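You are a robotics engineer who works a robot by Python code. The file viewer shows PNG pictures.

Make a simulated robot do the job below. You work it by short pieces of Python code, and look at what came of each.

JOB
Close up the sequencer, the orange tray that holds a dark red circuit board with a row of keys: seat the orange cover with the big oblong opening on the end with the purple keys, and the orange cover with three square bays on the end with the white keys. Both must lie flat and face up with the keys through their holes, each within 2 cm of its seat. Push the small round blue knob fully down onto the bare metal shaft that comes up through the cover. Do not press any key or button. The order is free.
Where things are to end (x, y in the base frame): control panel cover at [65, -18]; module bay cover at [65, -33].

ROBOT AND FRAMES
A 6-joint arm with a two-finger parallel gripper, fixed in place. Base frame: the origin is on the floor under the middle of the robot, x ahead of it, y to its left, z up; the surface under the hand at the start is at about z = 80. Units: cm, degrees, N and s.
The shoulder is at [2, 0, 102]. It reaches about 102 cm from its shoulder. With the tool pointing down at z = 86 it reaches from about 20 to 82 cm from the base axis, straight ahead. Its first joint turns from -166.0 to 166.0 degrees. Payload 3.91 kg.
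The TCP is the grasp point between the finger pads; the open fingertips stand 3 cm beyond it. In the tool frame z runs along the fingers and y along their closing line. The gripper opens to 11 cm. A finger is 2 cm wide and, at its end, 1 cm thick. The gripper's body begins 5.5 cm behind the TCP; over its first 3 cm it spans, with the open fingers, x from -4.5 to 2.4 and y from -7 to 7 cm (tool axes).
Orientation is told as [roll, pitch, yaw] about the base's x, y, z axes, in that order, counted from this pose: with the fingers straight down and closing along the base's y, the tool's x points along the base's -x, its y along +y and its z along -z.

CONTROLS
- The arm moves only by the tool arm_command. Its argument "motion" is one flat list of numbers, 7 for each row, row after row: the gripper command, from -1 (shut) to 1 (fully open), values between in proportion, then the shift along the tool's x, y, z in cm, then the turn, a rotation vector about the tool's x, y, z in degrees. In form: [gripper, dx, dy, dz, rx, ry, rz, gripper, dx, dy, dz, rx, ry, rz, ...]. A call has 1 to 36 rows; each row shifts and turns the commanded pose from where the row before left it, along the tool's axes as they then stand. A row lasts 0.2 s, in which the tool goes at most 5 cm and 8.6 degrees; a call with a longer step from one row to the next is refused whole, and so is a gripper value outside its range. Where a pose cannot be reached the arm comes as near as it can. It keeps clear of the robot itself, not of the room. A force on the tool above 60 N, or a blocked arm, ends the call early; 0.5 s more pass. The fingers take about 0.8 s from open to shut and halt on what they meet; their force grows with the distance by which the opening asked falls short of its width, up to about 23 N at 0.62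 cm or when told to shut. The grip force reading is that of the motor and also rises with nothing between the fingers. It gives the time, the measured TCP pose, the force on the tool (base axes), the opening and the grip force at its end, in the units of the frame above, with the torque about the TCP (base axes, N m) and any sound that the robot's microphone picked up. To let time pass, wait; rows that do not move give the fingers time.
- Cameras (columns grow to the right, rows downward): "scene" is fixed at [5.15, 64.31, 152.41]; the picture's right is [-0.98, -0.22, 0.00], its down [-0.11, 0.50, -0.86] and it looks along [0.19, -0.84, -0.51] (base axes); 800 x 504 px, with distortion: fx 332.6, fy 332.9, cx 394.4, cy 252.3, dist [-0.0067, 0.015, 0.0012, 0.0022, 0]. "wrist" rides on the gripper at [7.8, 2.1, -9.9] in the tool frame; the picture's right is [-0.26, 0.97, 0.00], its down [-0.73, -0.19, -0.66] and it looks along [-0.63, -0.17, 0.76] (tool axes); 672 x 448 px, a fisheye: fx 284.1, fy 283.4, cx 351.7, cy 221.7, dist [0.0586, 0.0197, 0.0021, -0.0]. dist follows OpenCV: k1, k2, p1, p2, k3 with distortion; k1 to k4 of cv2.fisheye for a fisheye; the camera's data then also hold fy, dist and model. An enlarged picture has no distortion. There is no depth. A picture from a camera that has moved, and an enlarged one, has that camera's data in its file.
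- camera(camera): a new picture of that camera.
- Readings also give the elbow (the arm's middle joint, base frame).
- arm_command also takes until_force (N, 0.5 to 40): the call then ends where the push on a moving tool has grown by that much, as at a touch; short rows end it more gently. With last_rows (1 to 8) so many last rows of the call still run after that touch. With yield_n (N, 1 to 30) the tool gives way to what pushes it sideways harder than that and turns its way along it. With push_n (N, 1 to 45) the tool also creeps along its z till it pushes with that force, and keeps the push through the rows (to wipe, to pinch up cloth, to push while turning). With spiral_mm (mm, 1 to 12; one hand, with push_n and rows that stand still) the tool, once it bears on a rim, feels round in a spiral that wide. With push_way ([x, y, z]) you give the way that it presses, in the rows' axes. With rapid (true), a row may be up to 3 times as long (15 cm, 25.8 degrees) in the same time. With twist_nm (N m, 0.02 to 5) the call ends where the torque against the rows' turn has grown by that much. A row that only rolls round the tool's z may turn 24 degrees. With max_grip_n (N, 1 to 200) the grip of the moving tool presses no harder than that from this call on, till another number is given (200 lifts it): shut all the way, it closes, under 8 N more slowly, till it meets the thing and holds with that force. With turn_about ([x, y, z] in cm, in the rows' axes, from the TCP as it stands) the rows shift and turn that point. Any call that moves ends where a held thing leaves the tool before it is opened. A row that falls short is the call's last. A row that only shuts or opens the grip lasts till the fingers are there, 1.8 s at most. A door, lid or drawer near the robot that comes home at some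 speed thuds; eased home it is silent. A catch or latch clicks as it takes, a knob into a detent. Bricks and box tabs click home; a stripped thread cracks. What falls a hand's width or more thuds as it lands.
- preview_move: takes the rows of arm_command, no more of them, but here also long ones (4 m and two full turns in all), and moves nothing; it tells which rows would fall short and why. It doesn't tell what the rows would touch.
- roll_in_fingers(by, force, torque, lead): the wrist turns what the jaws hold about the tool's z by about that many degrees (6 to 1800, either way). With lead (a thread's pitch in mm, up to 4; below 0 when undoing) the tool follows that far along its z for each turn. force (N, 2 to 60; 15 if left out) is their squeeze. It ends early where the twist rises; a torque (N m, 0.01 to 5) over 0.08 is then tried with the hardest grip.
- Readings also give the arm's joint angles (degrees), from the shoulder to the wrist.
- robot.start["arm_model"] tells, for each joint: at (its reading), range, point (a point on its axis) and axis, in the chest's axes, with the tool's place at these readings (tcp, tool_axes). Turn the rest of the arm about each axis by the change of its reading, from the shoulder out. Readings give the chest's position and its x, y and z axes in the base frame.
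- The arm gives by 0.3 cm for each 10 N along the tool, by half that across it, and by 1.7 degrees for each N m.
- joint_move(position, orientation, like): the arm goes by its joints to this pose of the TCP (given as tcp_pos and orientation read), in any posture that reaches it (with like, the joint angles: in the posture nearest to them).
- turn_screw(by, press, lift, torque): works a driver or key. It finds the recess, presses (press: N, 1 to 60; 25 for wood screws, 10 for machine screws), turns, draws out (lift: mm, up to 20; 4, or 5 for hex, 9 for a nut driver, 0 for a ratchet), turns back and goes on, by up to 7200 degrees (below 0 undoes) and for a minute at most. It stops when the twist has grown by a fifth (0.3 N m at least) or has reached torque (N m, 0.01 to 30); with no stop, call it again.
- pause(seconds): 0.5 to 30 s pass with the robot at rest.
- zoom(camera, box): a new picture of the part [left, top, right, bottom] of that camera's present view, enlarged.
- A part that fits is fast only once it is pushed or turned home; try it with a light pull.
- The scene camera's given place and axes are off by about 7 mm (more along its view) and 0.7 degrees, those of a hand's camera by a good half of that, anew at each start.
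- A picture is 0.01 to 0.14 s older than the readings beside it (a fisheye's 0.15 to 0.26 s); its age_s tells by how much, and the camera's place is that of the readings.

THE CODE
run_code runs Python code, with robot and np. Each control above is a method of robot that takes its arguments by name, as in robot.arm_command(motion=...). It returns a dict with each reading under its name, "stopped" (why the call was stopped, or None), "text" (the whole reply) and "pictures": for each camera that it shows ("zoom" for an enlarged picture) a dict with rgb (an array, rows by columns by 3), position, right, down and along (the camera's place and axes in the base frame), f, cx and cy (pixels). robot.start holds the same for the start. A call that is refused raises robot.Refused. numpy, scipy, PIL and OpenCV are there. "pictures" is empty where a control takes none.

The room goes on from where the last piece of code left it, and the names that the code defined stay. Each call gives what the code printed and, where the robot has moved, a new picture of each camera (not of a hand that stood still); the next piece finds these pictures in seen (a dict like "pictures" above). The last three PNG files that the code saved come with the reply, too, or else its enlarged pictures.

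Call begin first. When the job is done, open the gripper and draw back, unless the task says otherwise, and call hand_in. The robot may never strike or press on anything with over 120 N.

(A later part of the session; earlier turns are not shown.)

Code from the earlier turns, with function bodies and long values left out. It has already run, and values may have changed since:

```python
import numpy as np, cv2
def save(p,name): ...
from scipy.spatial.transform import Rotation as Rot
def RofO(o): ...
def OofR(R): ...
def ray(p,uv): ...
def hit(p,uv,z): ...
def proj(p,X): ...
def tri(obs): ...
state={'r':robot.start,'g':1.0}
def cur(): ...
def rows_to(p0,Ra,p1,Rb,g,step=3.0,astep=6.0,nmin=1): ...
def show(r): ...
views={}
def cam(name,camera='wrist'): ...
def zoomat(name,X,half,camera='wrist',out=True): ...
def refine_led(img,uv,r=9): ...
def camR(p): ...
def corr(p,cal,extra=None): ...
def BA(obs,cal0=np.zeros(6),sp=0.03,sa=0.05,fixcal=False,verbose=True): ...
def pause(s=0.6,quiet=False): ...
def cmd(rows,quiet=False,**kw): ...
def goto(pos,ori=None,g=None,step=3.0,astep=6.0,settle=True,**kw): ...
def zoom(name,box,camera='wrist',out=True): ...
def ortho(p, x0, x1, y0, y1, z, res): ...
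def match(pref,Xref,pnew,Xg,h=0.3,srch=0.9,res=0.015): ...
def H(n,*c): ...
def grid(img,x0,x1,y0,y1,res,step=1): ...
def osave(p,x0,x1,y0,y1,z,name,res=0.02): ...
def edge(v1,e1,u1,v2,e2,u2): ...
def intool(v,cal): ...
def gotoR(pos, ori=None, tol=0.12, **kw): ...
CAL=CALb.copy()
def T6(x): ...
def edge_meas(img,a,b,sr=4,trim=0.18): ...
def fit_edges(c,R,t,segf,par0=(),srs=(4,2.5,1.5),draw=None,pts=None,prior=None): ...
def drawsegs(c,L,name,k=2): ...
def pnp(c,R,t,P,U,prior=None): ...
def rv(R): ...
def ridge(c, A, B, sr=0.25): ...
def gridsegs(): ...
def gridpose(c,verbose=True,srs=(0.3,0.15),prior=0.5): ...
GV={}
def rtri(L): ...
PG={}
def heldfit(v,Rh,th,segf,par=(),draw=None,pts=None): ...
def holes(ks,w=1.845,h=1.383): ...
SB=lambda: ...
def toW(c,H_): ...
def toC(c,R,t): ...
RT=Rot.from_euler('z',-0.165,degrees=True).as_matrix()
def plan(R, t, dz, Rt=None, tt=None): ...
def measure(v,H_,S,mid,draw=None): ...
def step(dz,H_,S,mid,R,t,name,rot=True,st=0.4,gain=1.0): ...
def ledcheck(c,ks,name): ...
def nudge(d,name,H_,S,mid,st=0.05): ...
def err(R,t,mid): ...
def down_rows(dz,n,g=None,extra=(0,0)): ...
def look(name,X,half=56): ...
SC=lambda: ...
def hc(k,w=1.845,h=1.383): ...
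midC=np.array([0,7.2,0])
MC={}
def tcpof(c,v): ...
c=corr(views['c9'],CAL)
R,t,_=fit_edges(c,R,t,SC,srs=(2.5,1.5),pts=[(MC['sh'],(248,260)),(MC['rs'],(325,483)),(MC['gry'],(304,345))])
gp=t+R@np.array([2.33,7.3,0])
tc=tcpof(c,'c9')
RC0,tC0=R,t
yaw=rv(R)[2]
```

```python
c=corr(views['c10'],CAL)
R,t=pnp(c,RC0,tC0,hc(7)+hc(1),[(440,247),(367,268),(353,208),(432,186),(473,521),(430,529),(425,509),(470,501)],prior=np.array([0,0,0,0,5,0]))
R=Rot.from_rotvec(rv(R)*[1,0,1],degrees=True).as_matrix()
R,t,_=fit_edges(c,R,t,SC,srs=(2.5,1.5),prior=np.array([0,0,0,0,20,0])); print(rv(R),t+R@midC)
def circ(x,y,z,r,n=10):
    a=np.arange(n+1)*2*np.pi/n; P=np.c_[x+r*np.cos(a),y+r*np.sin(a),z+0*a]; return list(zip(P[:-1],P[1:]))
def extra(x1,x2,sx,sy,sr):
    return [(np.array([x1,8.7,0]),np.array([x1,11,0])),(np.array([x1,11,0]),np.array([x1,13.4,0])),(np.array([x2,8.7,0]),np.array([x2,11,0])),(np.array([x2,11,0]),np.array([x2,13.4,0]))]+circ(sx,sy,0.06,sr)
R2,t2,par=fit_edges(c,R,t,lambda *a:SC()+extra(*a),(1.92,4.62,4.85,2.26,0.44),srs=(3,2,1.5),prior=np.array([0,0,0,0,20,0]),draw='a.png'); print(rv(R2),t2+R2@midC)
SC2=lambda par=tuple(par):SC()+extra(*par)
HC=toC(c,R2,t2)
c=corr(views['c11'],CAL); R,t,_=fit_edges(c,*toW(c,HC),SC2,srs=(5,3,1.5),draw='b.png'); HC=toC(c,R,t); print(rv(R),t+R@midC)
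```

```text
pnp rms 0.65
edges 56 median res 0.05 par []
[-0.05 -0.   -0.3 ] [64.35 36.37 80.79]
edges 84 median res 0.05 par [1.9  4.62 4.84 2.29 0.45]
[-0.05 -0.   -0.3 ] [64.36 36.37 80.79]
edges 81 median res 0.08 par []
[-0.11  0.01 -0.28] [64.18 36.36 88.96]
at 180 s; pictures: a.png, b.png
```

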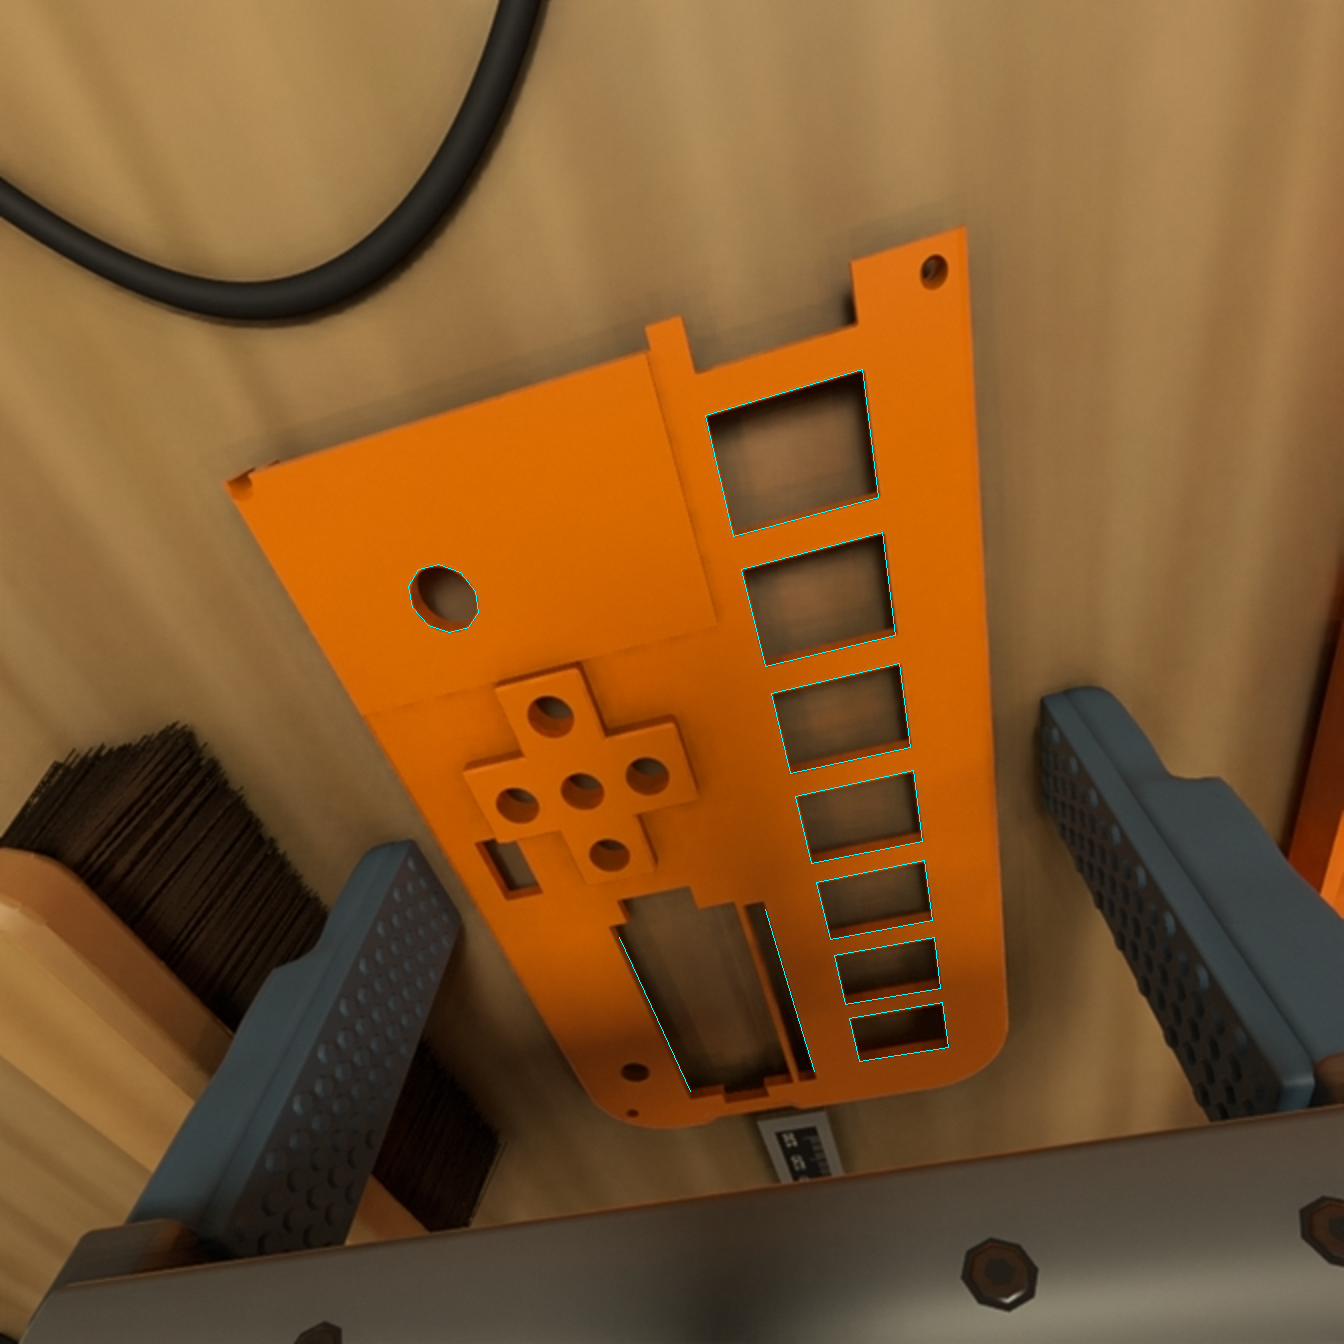

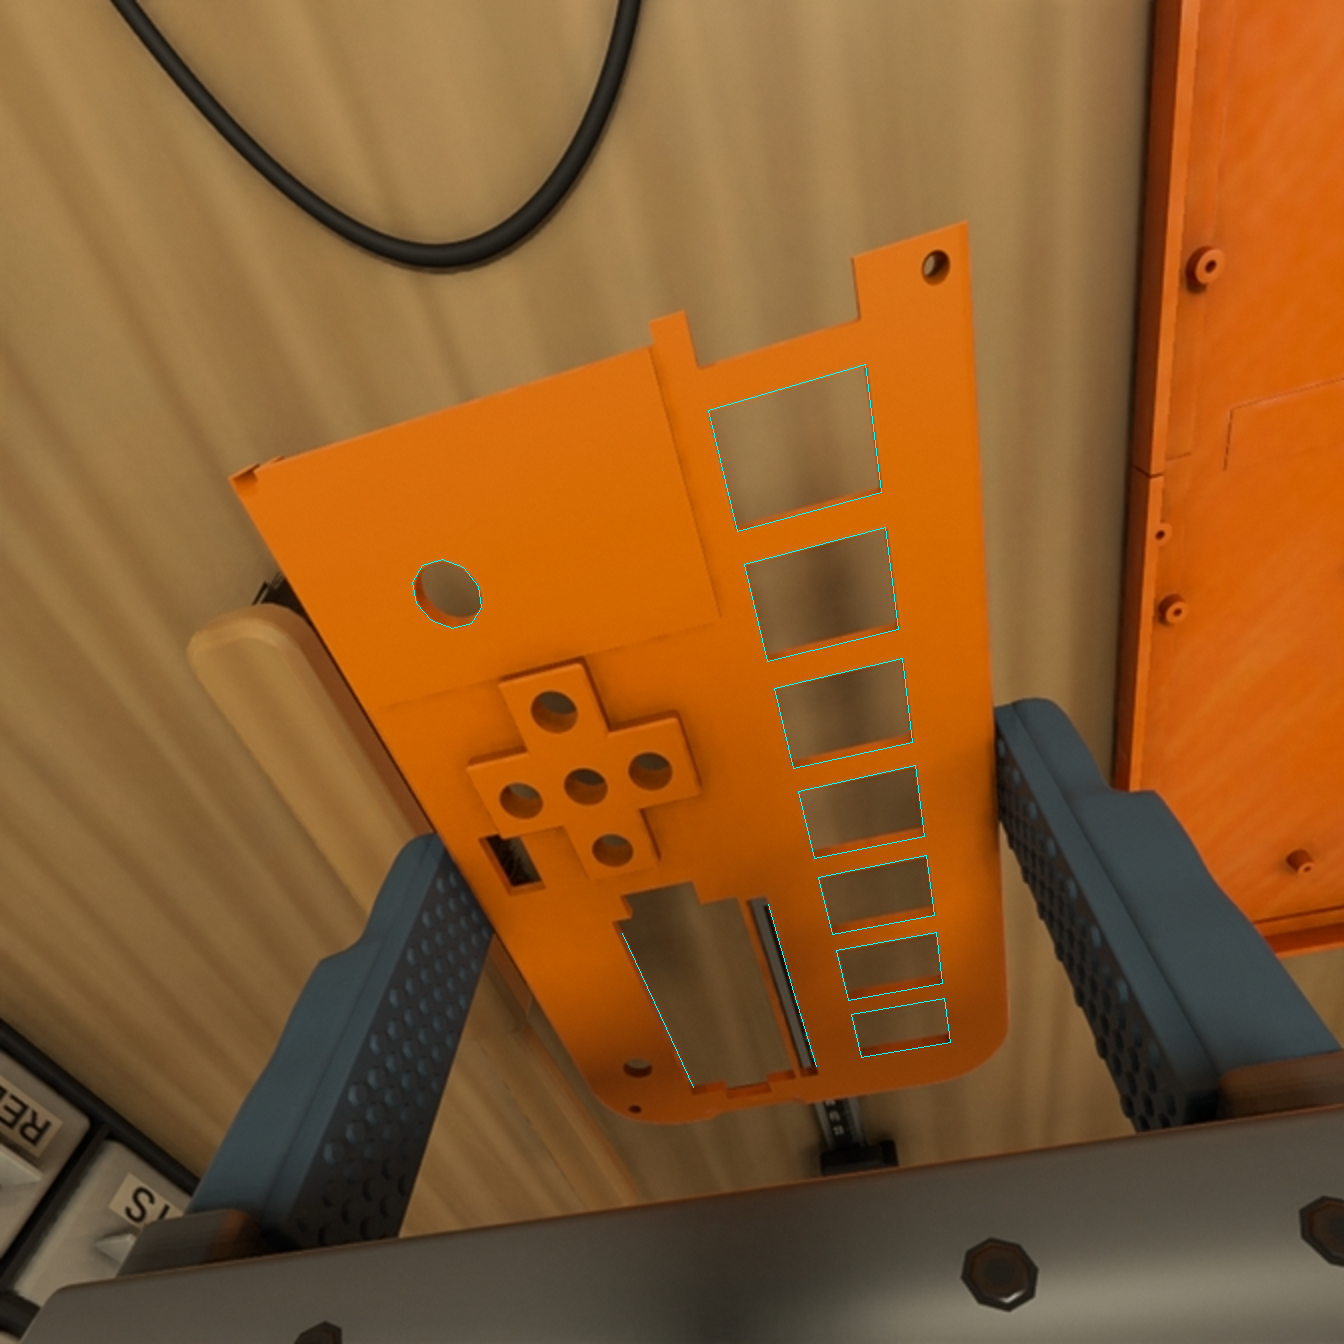

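```python
pp,RR=plan(R,t,3.3); print(pp,OofR(RR))
goto([pp[0],pp[1],91.5],RR,step=2.5)
goto(pp,RR,step=1.0)
zoom('g1',[170,0,510,340],out=False)
c,R,t,HC=measure('g1',HC,SC2,midC)
c,R,t,HC=step(2.4,HC,SC2,midC,R,t,'g2',st=0.3)
ledcheck(c,range(1,12),'a.png')
```

```text
[ 65.49 -18.01  87.89] [-0.01 -0.21 90.12]
t 185.1 pos [65.23, -18.39, 91.54] ori [0.0, -0.1, 90.0] F [0.6, 0.5, -1.0] T [0.0, 0.03, -0.02] w 9.0 gf 13.9 stop None
t 186.9 pos [65.45, -18.37, 88.15] ori [-0.3, -0.3, 89.9] F [0.0, -0.2, -0.5] T [0.02, -0.02, 0.0] w 9.0 gf 13.5 stop None
grid n 298 med res 0.06 corr [ 0.03 -0.01  0.07 -0.   -0.04 -0.02]
edges 83 median res 0.09 par []
slip [ 0.05 -0.09  0.  ] [-0.   -0.    0.01]
ERR rot [ 0.1  -0.53 -0.11] mid [-0.04 -0.19  3.26]
t 188.8 pos [65.4, -18.0, 87.15] ori [0.1, -0.1, 90.0] F [0.4, 0.1, -0.5] T [-0.02, -0.01, 0.01] w 9.0 gf 13.8 stop None
grid n 304 med res 0.06 corr [-0.06 -0.11  0.07  0.09  0.05 -0.02]
edges 80 median res 0.09 par []
slip [ 0.01 -0.07 -0.01] [ 0. -0.  0.]
ERR rot [-0.   -0.12 -0.12] mid [-0.07  0.14  2.39]
at 189 s; pictures: scene, wrist, g2.png, a.png
```

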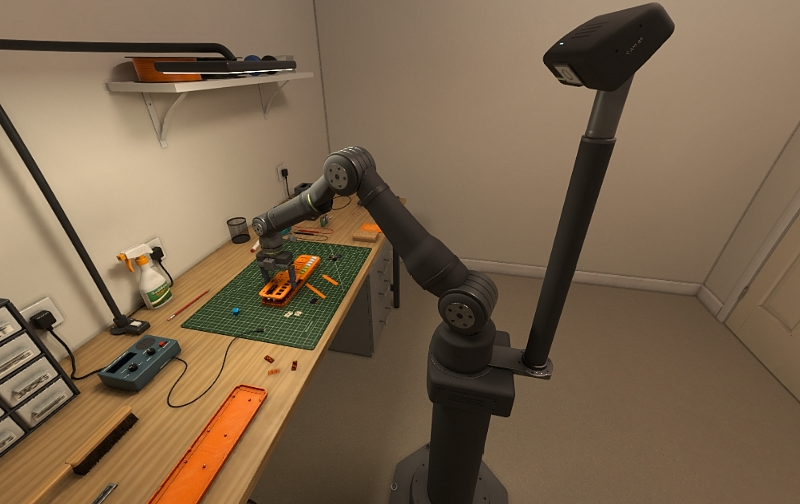

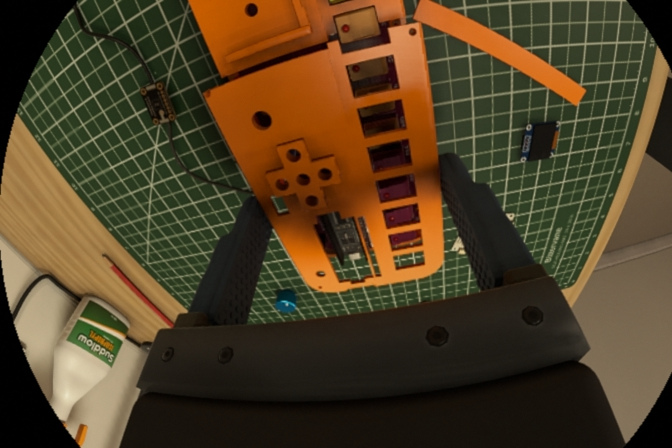

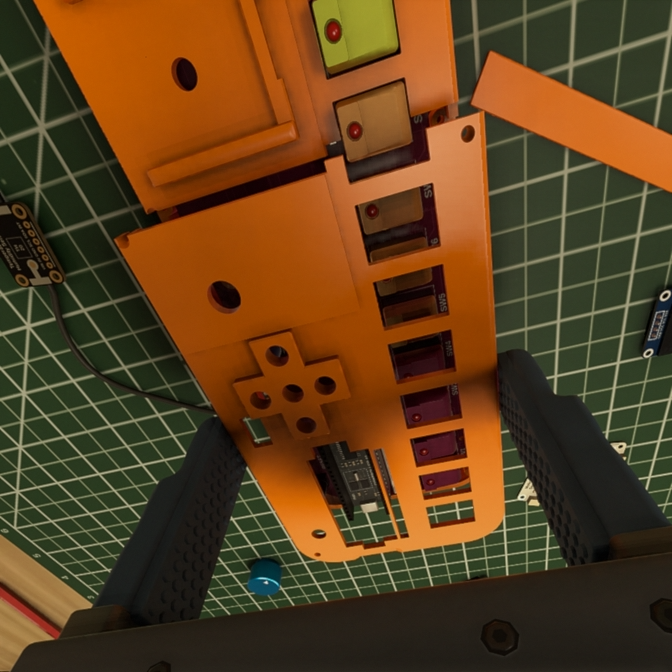

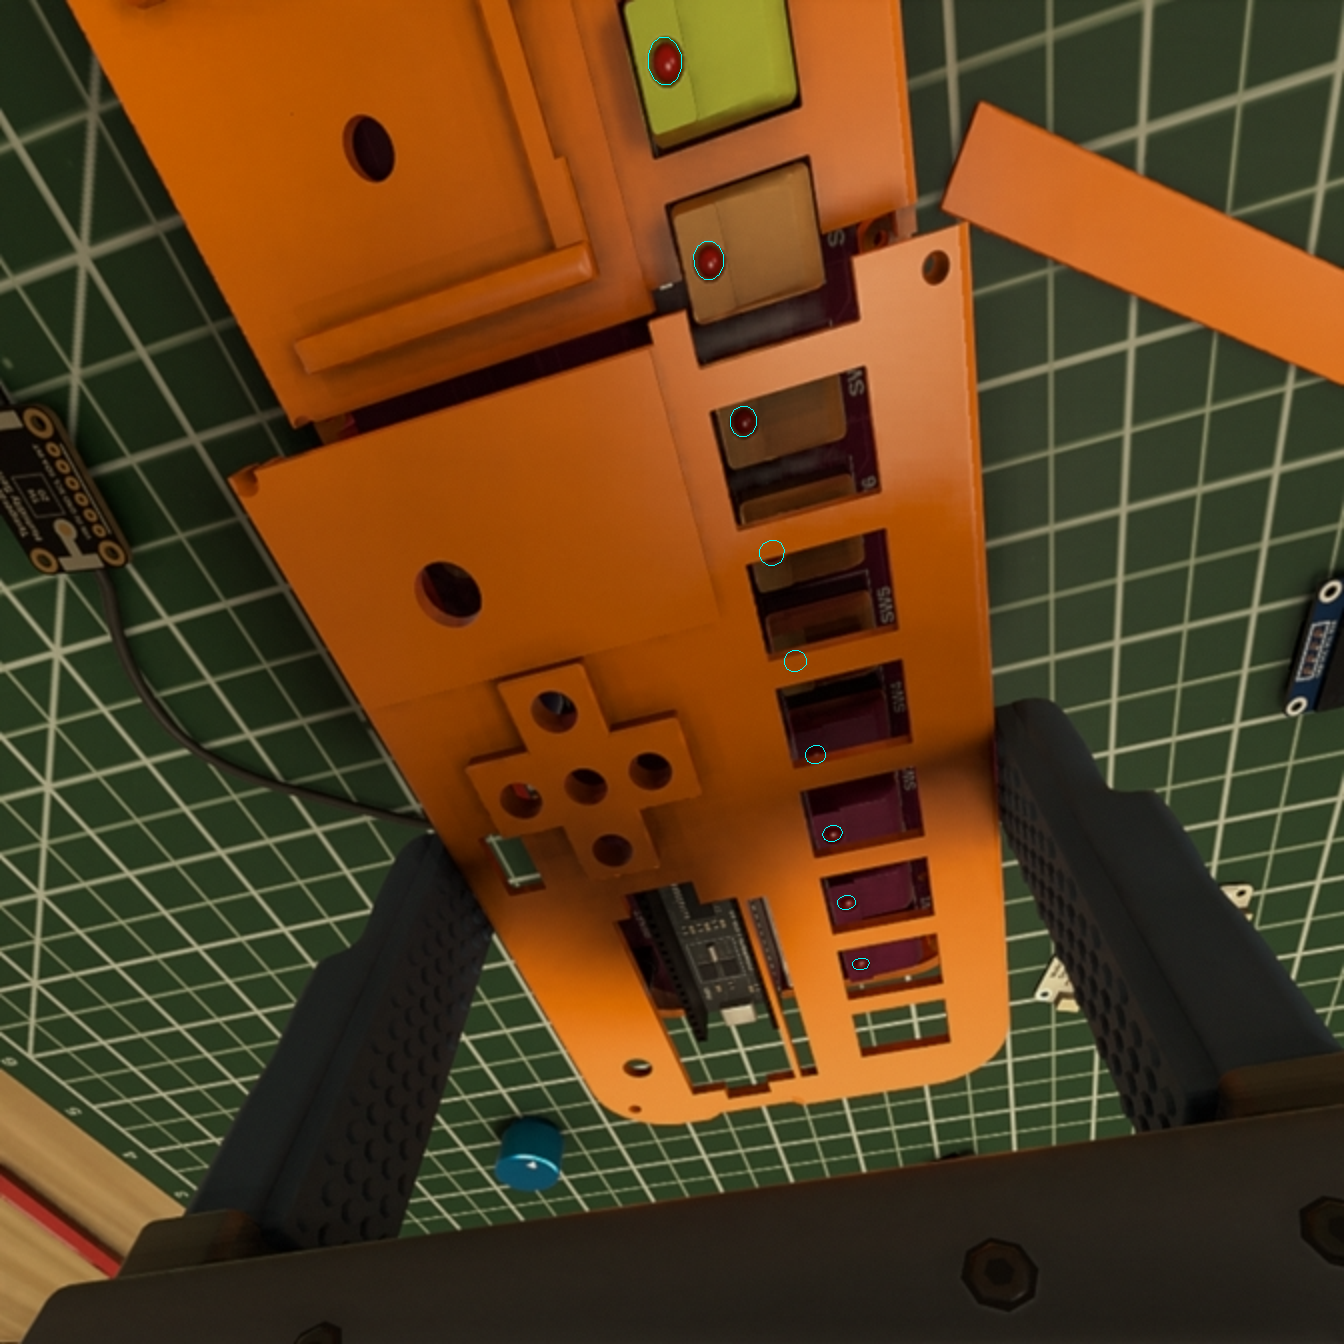

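```python
aim=np.array([0.0,0.02,0])
for i in range(4):
    e=err(R,t,midC)-aim
    c,R,t,HC=nudge([-0.45*e[0],-0.45*e[1],-0.14],'g3',HC,SC2,midC)
```

```text
t 190.4 pos [65.52, -17.94, 86.98] ori [0.1, -0.1, 90.0] F [-0.9, -0.6, 0.0] T [-0.01, 0.0, 0.02] w 9.0 gf 13.1 stop None
grid n 286 med res 0.06 corr [ 0.09 -0.07  0.07  0.08  0.   -0.04]
edges 81 median res 0.11 par []
slip [-0.    0.02 -0.  ] [-0.  0.  0.]
ERR rot [-0.   -0.09 -0.12] mid [0.03 0.16 2.16]
t 192.0 pos [65.35, -18.06, 86.76] ori [0.1, -0.1, 90.0] F [0.2, -0.6, -0.6] T [0.0, 0.01, -0.01] w 9.0 gf 13.3 stop None
grid n 272 med res 0.06 corr [ 0.   -0.08 -0.05  0.06  0.13 -0.03]
edges 81 median res 0.09 par []
slip [ 0.01 -0.03 -0.01] [ 0. -0.  0.]
ERR rot [ 0.02 -0.12 -0.13] mid [0.05 0.06 2.03]
t 193.6 pos [65.43, -18.11, 86.64] ori [0.1, -0.1, 90.0] F [-0.2, 0.3, -0.7] T [-0.01, -0.04, 0.01] w 9.0 gf 13.1 stop None
grid n 262 med res 0.06 corr [ 0.02  0.08  0.01  0.06  0.07 -0.01]
edges 82 median res 0.09 par []
slip [-0.01 -0.03 -0.01] [ 0. -0.  0.]
ERR rot [ 0.01 -0.16 -0.14] mid [ 0.07 -0.06  1.85]
t 195.1 pos [65.4, -18.14, 86.45] ori [0.1, -0.1, 90.0] F [-0.3, -0.8, -0.2] T [-0.01, 0.05, 0.02] w 9.0 gf 13.4 stop None
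grid n 258 med res 0.06 corr [-0.07 -0.04 -0.01  0.02  0.09  0.03]
edges 82 median res 0.11 par []
slip [ 0.02 -0.03 -0.01] [0. 0. 0.]
ERR rot [ 0.03 -0.18 -0.14] mid [ 0.07 -0.06  1.74]
at 195 s; pictures: scene, wrist, 314_zoom.png, 317_zoom.png, 320_zoom.png
```

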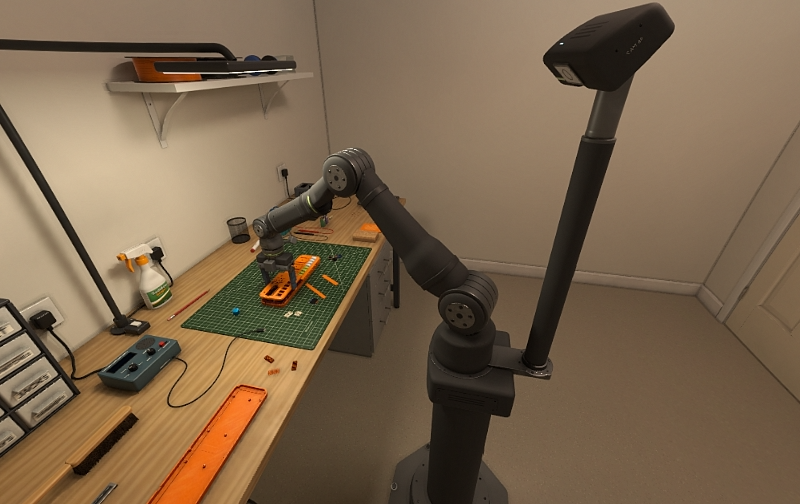

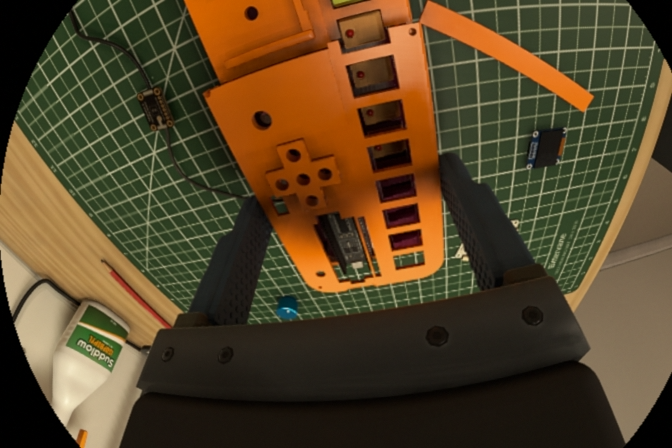

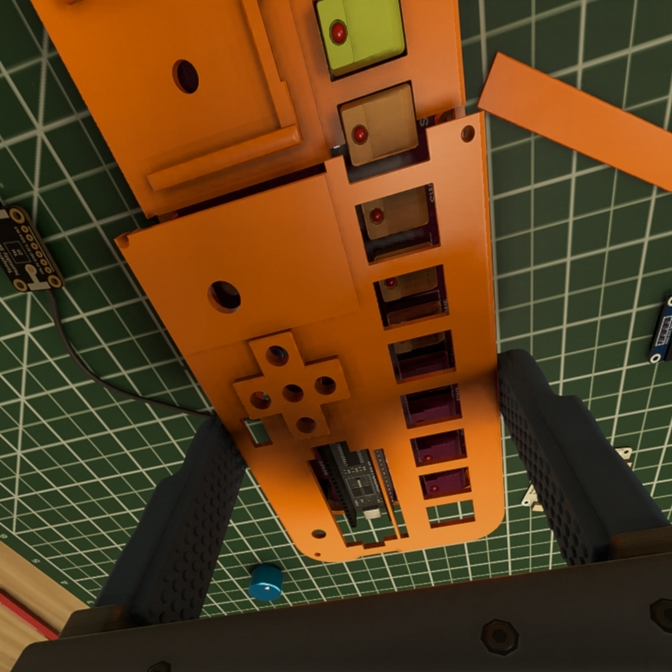

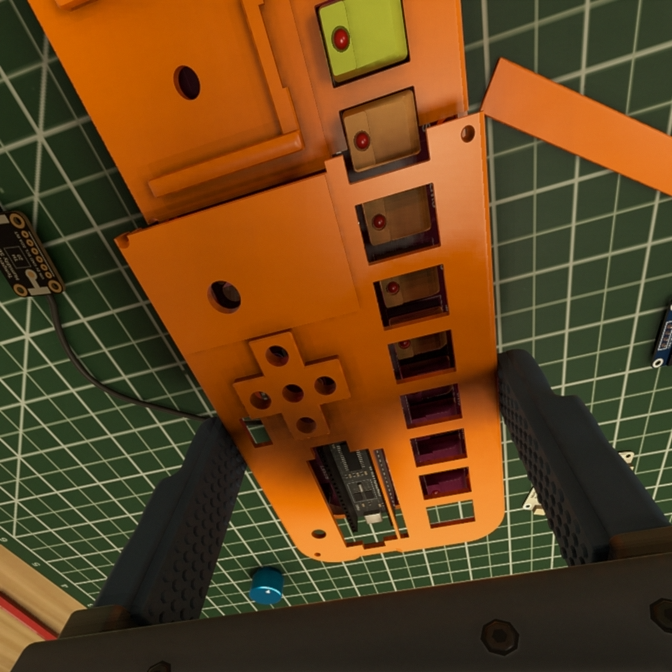

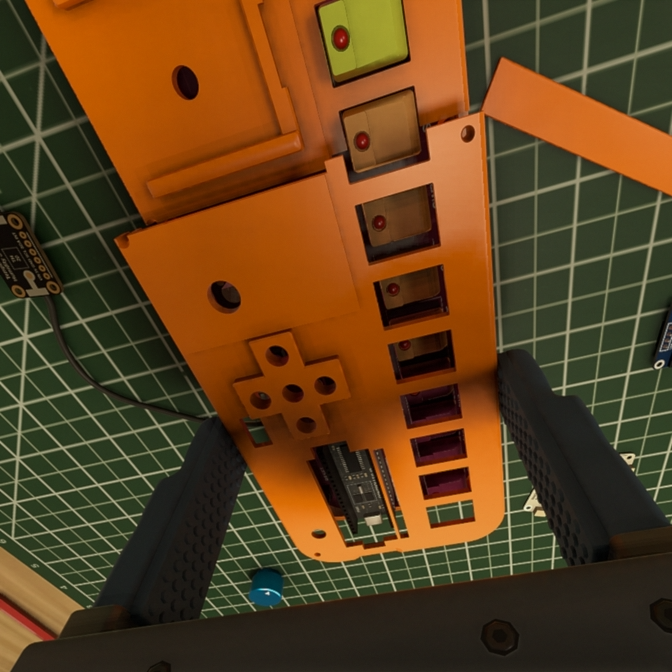

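```python
import io,contextlib
def qn(d,H_,S,mid,name='g4'):
    with contextlib.redirect_stdout(io.StringIO()):
        c,R,t,H2=nudge(d,name,H_,S,mid)
    print('cmd',np.round(d,3),'-> err',[round(x,3) for x in err(R,t,mid)],'rot',rv(R@RT.T),'slip',rv(H_[0].T@H2[0]),'Fz',state['r']['ft_force'][2])
    return c,R,t,H2
for i in range(8):
    e=err(R,t,midC)-aim
    if max(abs(e[0]),abs(e[1]))<0.025 or e[2]<1.5: break
    d=np.where(abs(e[:2])>0.02,-0.35*e[:2],0)
    c,R,t,_=qn([d[0],d[1],-0.03],HC,SC2,midC)
save(views['g4'],'a.png')
```

```text
cmd [-0.03  0.03 -0.03] -> err [np.float64(0.001), np.float64(-0.033), np.float64(1.713)] rot [ 0.01 -0.15 -0.13] slip [-0.02  0.03  0.01] Fz -1.0
cmd [ 0.    0.02 -0.03] -> err [np.float64(-0.02), np.float64(0.065), np.float64(1.702)] rot [ 0.01 -0.15 -0.13] slip [-0.03  0.03  0.02] Fz 1.1
cmd [ 0.   -0.02 -0.03] -> err [np.float64(0.003), np.float64(-0.034), np.float64(1.691)] rot [ 0.   -0.16 -0.13] slip [-0.03  0.02  0.01] Fz -1.1
cmd [ 0.    0.02 -0.03] -> err [np.float64(-0.02), np.float64(0.064), np.float64(1.678)] rot [ 0.02 -0.15 -0.12] slip [-0.01  0.04  0.02] Fz -0.9
cmd [ 0.01 -0.01 -0.03] -> err [np.float64(-0.02), np.float64(0.062), np.float64(1.57)] rot [ 0.   -0.08 -0.12] slip [-0.03  0.11  0.02] Fz 0.7
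cmd [ 0.01 -0.01 -0.03] -> err [np.float64(-0.021), np.float64(0.061), np.float64(1.57)] rot [-0.   -0.08 -0.12] slip [-0.03  0.12  0.02] Fz -0.1
cmd [ 0.01 -0.01 -0.03] -> err [np.float64(-0.021), np.float64(0.062), np.float64(1.569)] rot [-0.   -0.09 -0.12] slip [-0.04  0.11  0.02] Fz -0.3
cmd [ 0.01 -0.01 -0.03] -> err [np.float64(-0.021), np.float64(0.061), np.float64(1.46)] rot [-0.01 -0.05 -0.11] slip [-0.04  0.15  0.03] Fz 0.3
at 204 s; pictures: scene, wrist, a.png
```

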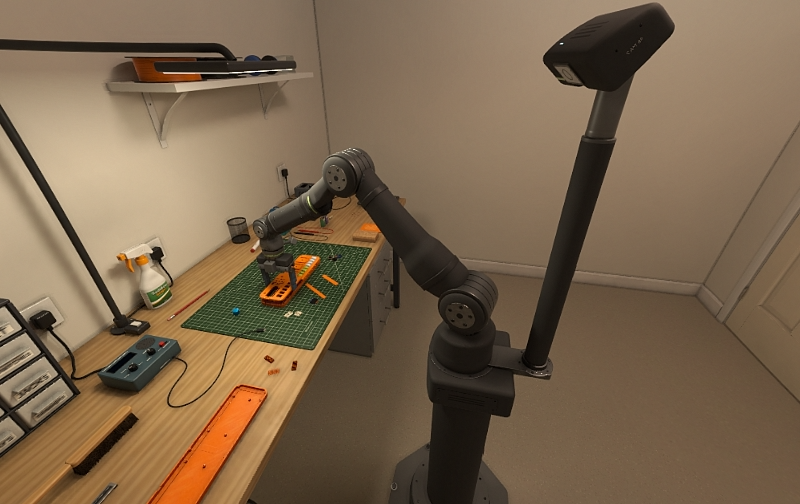

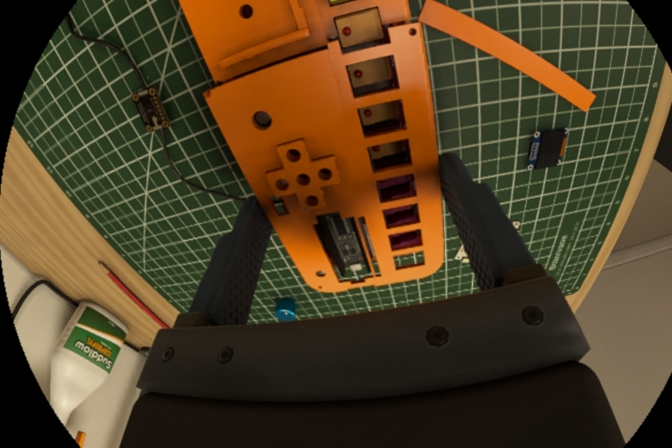

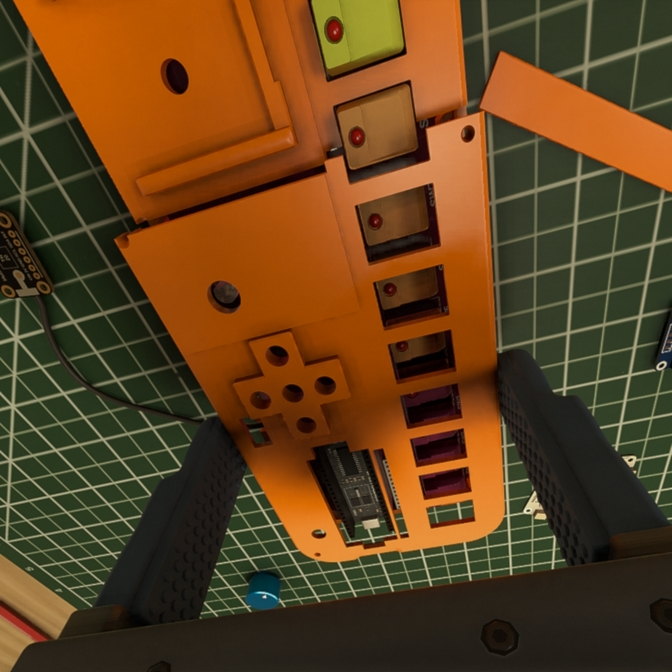

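```python
def qn(d,H_,S,mid,name='g4',rot=None):
    with contextlib.redirect_stdout(io.StringIO()):
        if rot is not None: state['_R']=Rot.from_rotvec(rot,degrees=True).as_matrix()@state['cR']
        else: state['_R']=state['cR']
        goto(state['cp']+np.array(d,float),state['_R'],step=0.06,astep=0.15)
        zoom(name,[170,0,510,340],out=False)
        c,R,t,H2=measure(name,H_,S,mid)
    print('cmd',np.round(d,3).tolist(),'-> err',np.round(err(R,t,mid),3).tolist(),'rot',rv(R@RT.T),'slip',rv(H_[0].T@H2[0]),'Fz',state['r']['ft_force'][2],state['r']['joint angles'])
    return c,R,t,H2
c,R,t,_=qn([0,0,0.75],HC,SC2,midC)
c,R,t,_=qn([0,0,-0.1],HC,SC2,midC,rot=[0.3,0,0])
c,R,t,_=qn([0,0,-0.1],HC,SC2,midC)
save(views['g4'],'a.png')
```

```text
cmd [0.0, 0.0, 0.75] -> err [0.033, 0.003, 2.267] rot [ 0.   -0.15 -0.13] slip [-0.02  0.05  0.02] Fz -0.4 [15.9, 54.0, 0.0, 64.3, 0.1, 62.0, -105.9]
cmd [0.0, 0.0, -0.1] -> err [0.033, -0.004, 2.156] rot [ 0.51 -0.07 -0.14] slip [-0.01  0.02  0.01] Fz -1.2 [16.1, 54.2, 0.0, 64.1, 0.6, 62.2, -106.3]
cmd [0.0, 0.0, -0.1] -> err [0.034, -0.004, 2.043] rot [ 0.51 -0.05 -0.13] slip [-0.02  0.02  0.01] Fz -0.2 [16.1, 54.3, 0.0, 64.1, 0.6, 62.1, -106.3]
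at 210 s; pictures: scene, wrist, a.png
```

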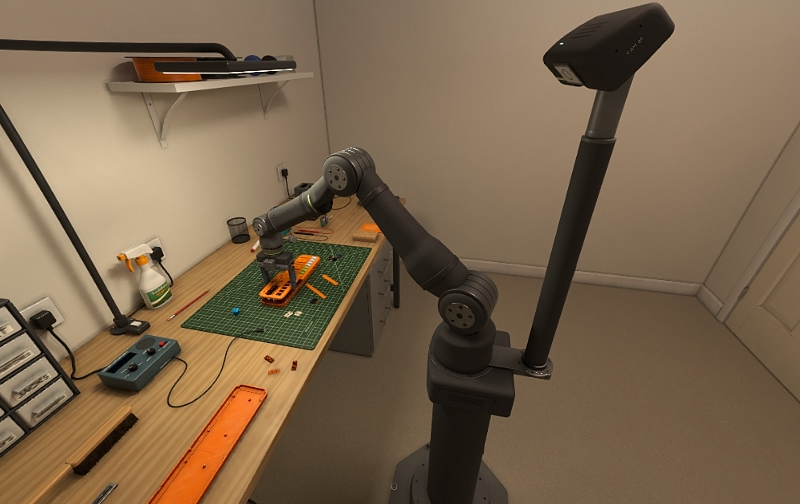

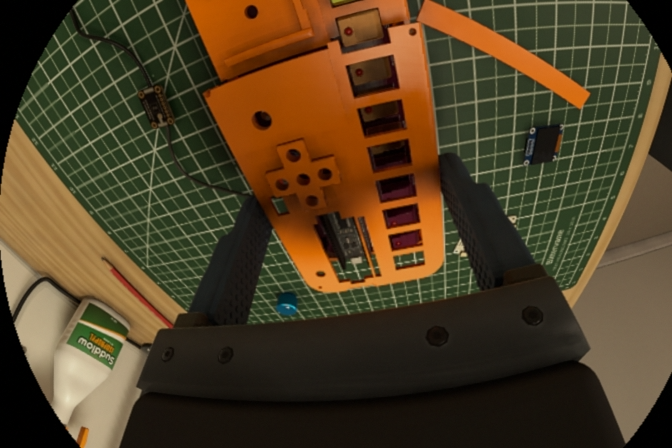

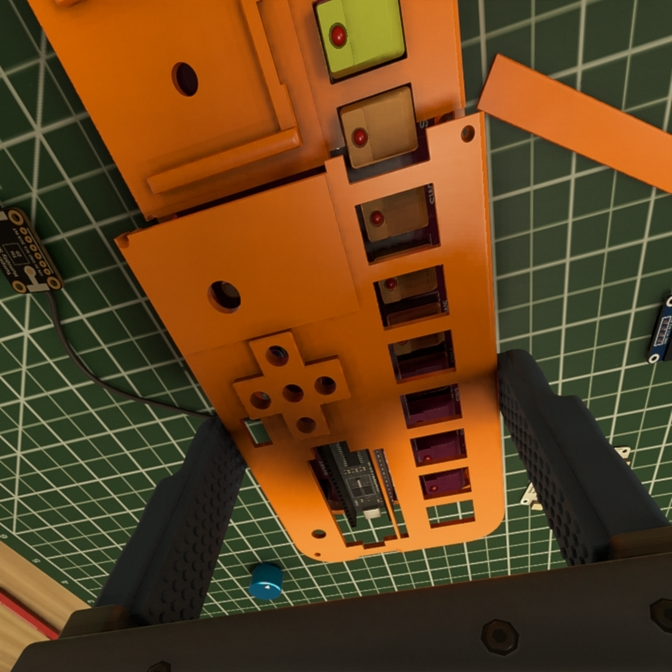

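```python
for i in range(9):
    e=err(R,t,midC)
    if e[2]<1.15 or max(abs(e[0]),abs(e[1]-0.015))>0.075: break
    dx=-0.3*e[0] if abs(e[0])>0.025 else 0
    c,R,t,_=qn([dx,-0.26*dx,-0.11],HC,SC2,midC)
zoom('g5z',[230,80,370,220])
```

```text
cmd [-0.01, 0.003, -0.11] -> err [0.033, -0.003, 1.931] rot [ 0.52 -0.06 -0.13] slip [0.   0.01 0.02] Fz -0.7 [16.1, 54.3, 0.0, 64.1, 0.6, 62.0, -106.3]
cmd [-0.01, 0.003, -0.11] -> err [0.03, -0.003, 1.817] rot [ 0.5  -0.02 -0.13] slip [-0.02  0.04  0.01] Fz -0.1 [16.1, 54.4, 0.0, 64.1, 0.6, 61.9, -106.3]
cmd [-0.009, 0.002, -0.11] -> err [0.029, -0.003, 1.706] rot [ 0.49 -0.02 -0.13] slip [-0.03  0.05  0.01] Fz -0.6 [16.1, 54.5, 0.0, 64.2, 0.6, 61.8, -106.3]
cmd [-0.009, 0.002, -0.11] -> err [0.034, -0.003, 1.599] rot [ 0.51 -0.02 -0.13] slip [-0.02  0.04  0.01] Fz 0.3 [16.1, 54.6, 0.0, 64.2, 0.6, 61.7, -106.3]
cmd [-0.01, 0.003, -0.11] -> err [0.032, -0.005, 1.54] rot [ 0.5  -0.   -0.13] slip [-0.01  0.06  0.02] Fz -1.0 [16.1, 54.7, 0.0, 64.2, 0.6, 61.6, -106.3]
cmd [-0.01, 0.003, -0.11] -> err [0.034, -0.005, 1.375] rot [ 0.52 -0.06 -0.14] slip [-0.01  0.02  0.01] Fz 0.0 [16.1, 54.8, 0.0, 64.2, 0.6, 61.5, -106.3]
cmd [-0.01, 0.003, -0.11] -> err [0.034, -0.005, 1.266] rot [ 0.53 -0.06 -0.14] slip [0.01 0.02 0.01] Fz -1.0 [16.1, 54.9, 0.0, 64.2, 0.6, 61.4, -106.3]
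cmd [-0.01, 0.003, -0.11] -> err [0.034, -0.004, 1.154] rot [ 0.55 -0.08 -0.15] slip [0.02 0.01 0.01] Fz -0.5 [16.1, 55.0, 0.0, 64.2, 0.6, 61.3, -106.3]
cmd [-0.01, 0.003, -0.11] -> err [0.036, -0.003, 1.043] rot [ 0.56 -0.14 -0.14] slip [ 0.03 -0.05  0.01] Fz -1.2 [16.1, 55.0, 0.0, 64.3, 0.6, 61.2, -106.3]
at 222 s; pictures: scene, wrist, g5z.png
```

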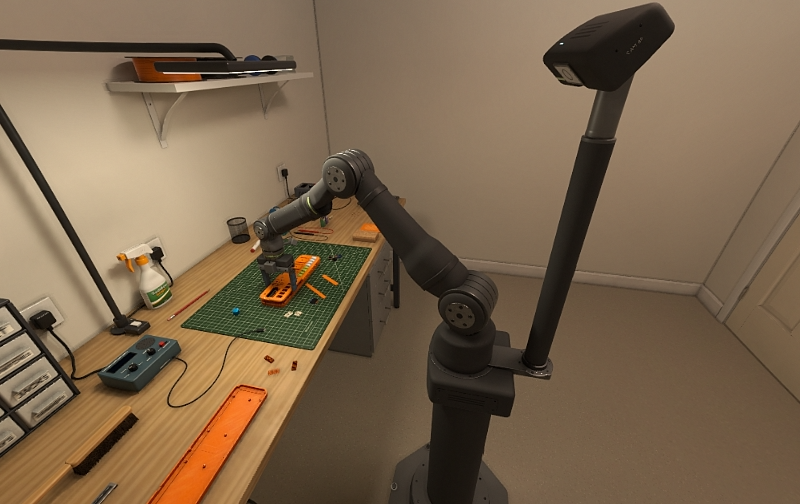

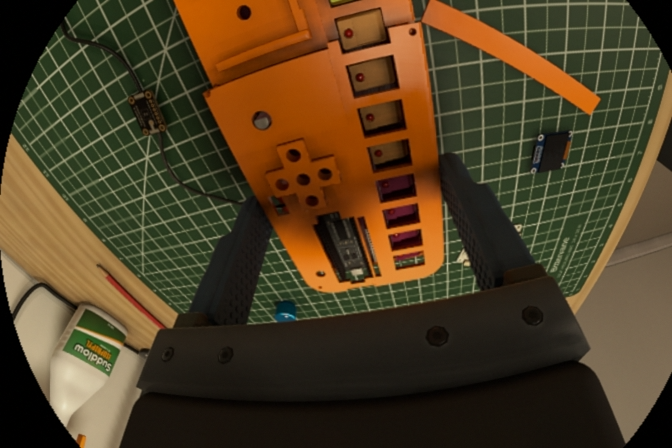

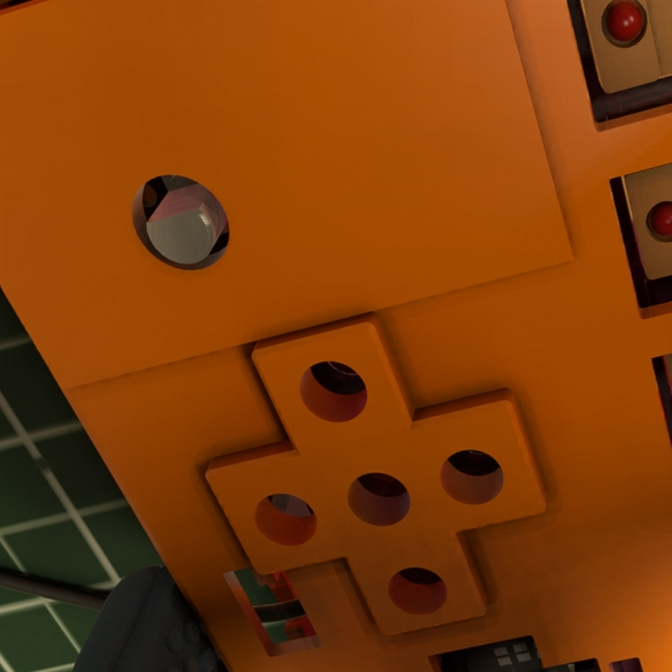

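```python
def sub(name):
    q=dict(views[name])
    for k in ['position','right','down','along']: q[k]=c[k]
    return q
q=sub('g5z')
hp=dict(red=(334,391),gry=(379,498),grn=(472,477),blu=(286,519),yel=(417,590))
for k,u in hp.items():
    d=R.T@ray(q,u)[0]; o=R.T@(q['position']-t); P=o+d*(0.32-o[2])/d[2]
    print(k,'hole-button',np.round((t+R@(P-[0,0,0.5])-PG[k+'T'])[:2],3))
print('hole dia',np.linalg.norm(np.diff(hit(q,[(348,499),(410,497)],(t+R@MC['gry'])[2]),axis=0)))
print('button dia',np.linalg.norm(np.diff(hit(GV['sh2'],[(445,226),(507,226)],82.8),axis=0)))
c,R,t,_=qn([-0.005,0.001,-0.11],HC,SC2,midC)
c,R,t,_=qn([-0.005,0.001,-0.11],HC,SC2,midC)
zoom('g6z',[200,0,440,240])
zoomat('s4',[65,-20,82],35,camera='scene')
```

```text
red hole-button [ 0.   -0.03]
gry hole-button [ 0.   -0.02]
grn hole-button [ 0.01 -0.  ]
blu hole-button [ 0.01 -0.02]
yel hole-button [ 0.01 -0.01]
hole dia 0.6636434521300448
button dia 0.5987457454831255
cmd [-0.005, 0.001, -0.11] -> err [0.034, -0.002, 0.927] rot [ 0.57 -0.24 -0.15] slip [ 0.04 -0.16  0.  ] Fz -0.8 [16.1, 55.1, 0.0, 64.3, 0.6, 61.0, -106.3]
cmd [-0.005, 0.001, -0.11] -> err [0.016, 0.089, 0.829] rot [ 0.52 -0.21 -0.17] slip [-0.01 -0.12 -0.01] Fz 0.2 [16.0, 55.2, 0.0, 64.4, 0.6, 60.9, -106.3]
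at 224 s; pictures: scene, wrist, g6z.png, s4.png
```

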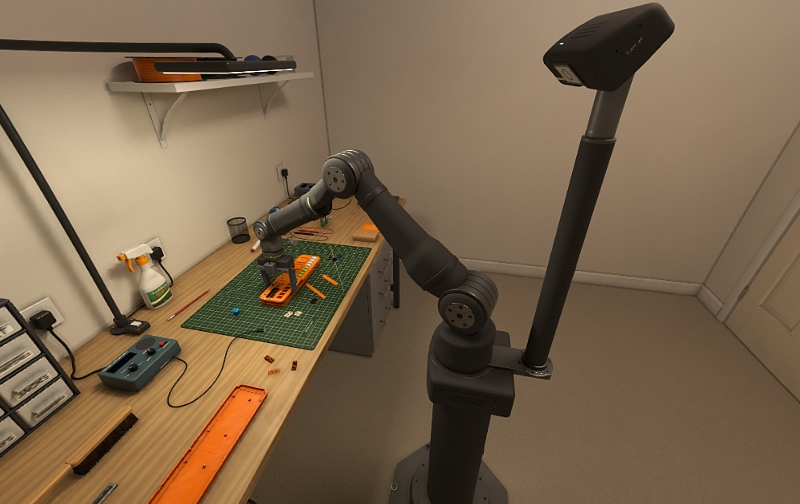

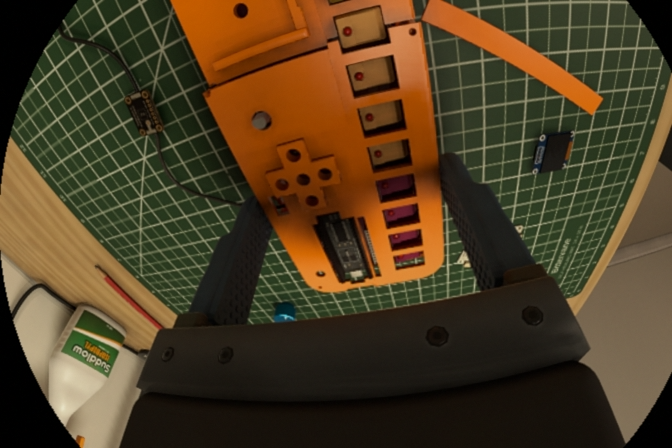

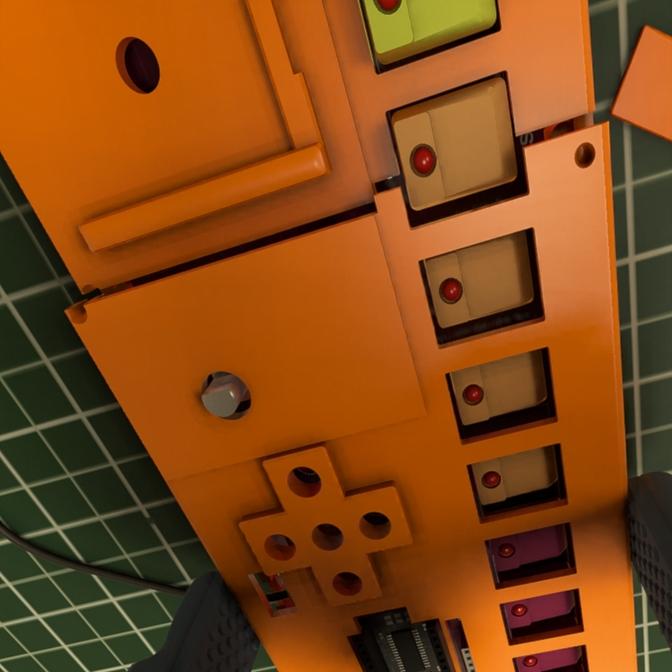

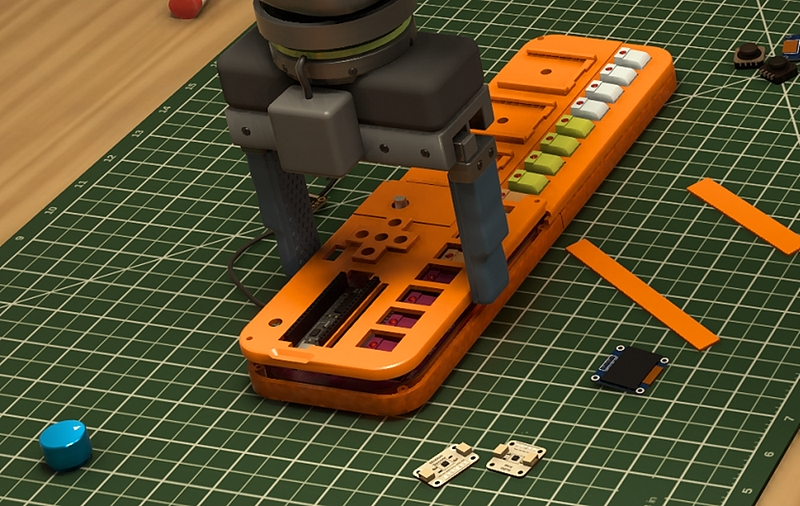

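```python
c,R,t,_=qn([-0.009,-0.034,0],HC,SC2,midC)
if err(R,t,midC)[1]>0.04: c,R,t,_=qn([-0.006,-0.022,0],HC,SC2,midC)
save(views['g4'],'a.png')
```

```text
cmd [-0.009, -0.034, 0.0] -> err [0.016, 0.091, 0.827] rot [ 0.51 -0.23 -0.16] slip [-0.02 -0.14 -0.01] Fz -0.3 [16.0, 55.2, 0.0, 64.4, 0.6, 60.9, -106.3]
cmd [-0.006, -0.022, 0.0] -> err [0.015, 0.091, 0.828] rot [ 0.51 -0.23 -0.17] slip [-0.02 -0.15 -0.01] Fz -0.4 [16.0, 55.2, 0.0, 64.4, 0.6, 60.9, -106.3]
at 226 s; pictures: scene, wrist, a.png
```

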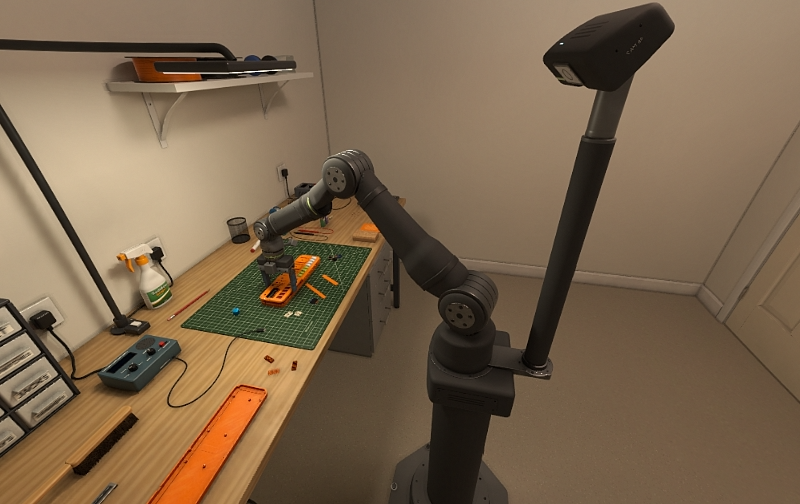

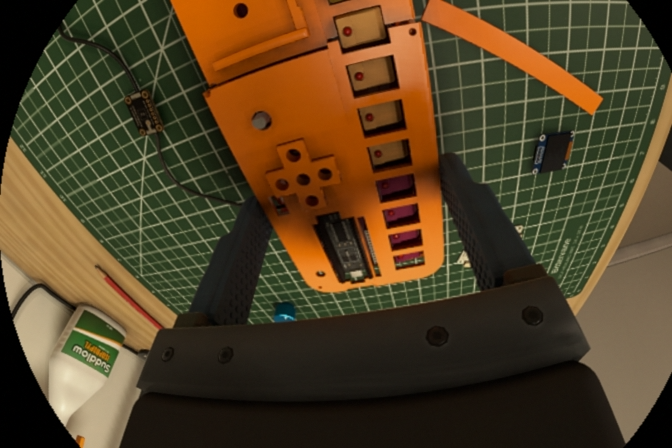

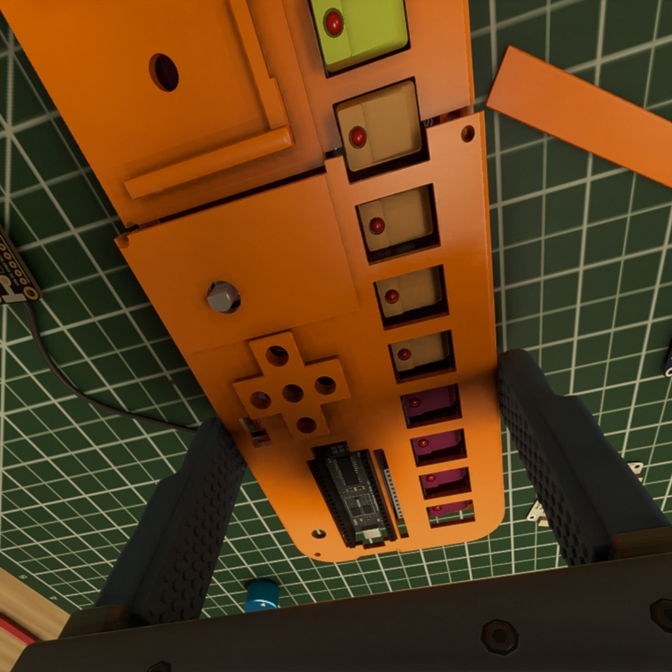

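```python
for i in range(4):
    if err(R,t,midC)[1]<0.04: break
    c,R,t,_=qn([-0.004,-0.016,0],HC,SC2,midC)
pause(2.0)
c,R,t,_=qn([0,0,0],HC,SC2,midC)
save(views['g4'],'a.png')
```

```text
cmd [-0.004, -0.016, 0.0] -> err [0.036, -0.004, 0.811] rot [ 0.57 -0.25 -0.15] slip [ 0.05 -0.16  0.  ] Fz -0.7 [16.1, 55.2, 0.0, 64.3, 0.6, 60.9, -106.3]
t 229.6 pos [65.4, -17.94, 85.61] ori [0.3, -0.6, 90.0] F [-0.7, 0.0, -1.1] T [0.05, 0.01, 0.02] w 9.0 gf 13.3 stop None
cmd [0, 0, 0] -> err [0.036, -0.003, 0.811] rot [ 0.57 -0.26 -0.16] slip [ 0.04 -0.18 -0.  ] Fz -0.5 [16.1, 55.2, 0.0, 64.3, 0.6, 60.9, -106.3]
at 231 s; pictures: scene, wrist, a.png
```

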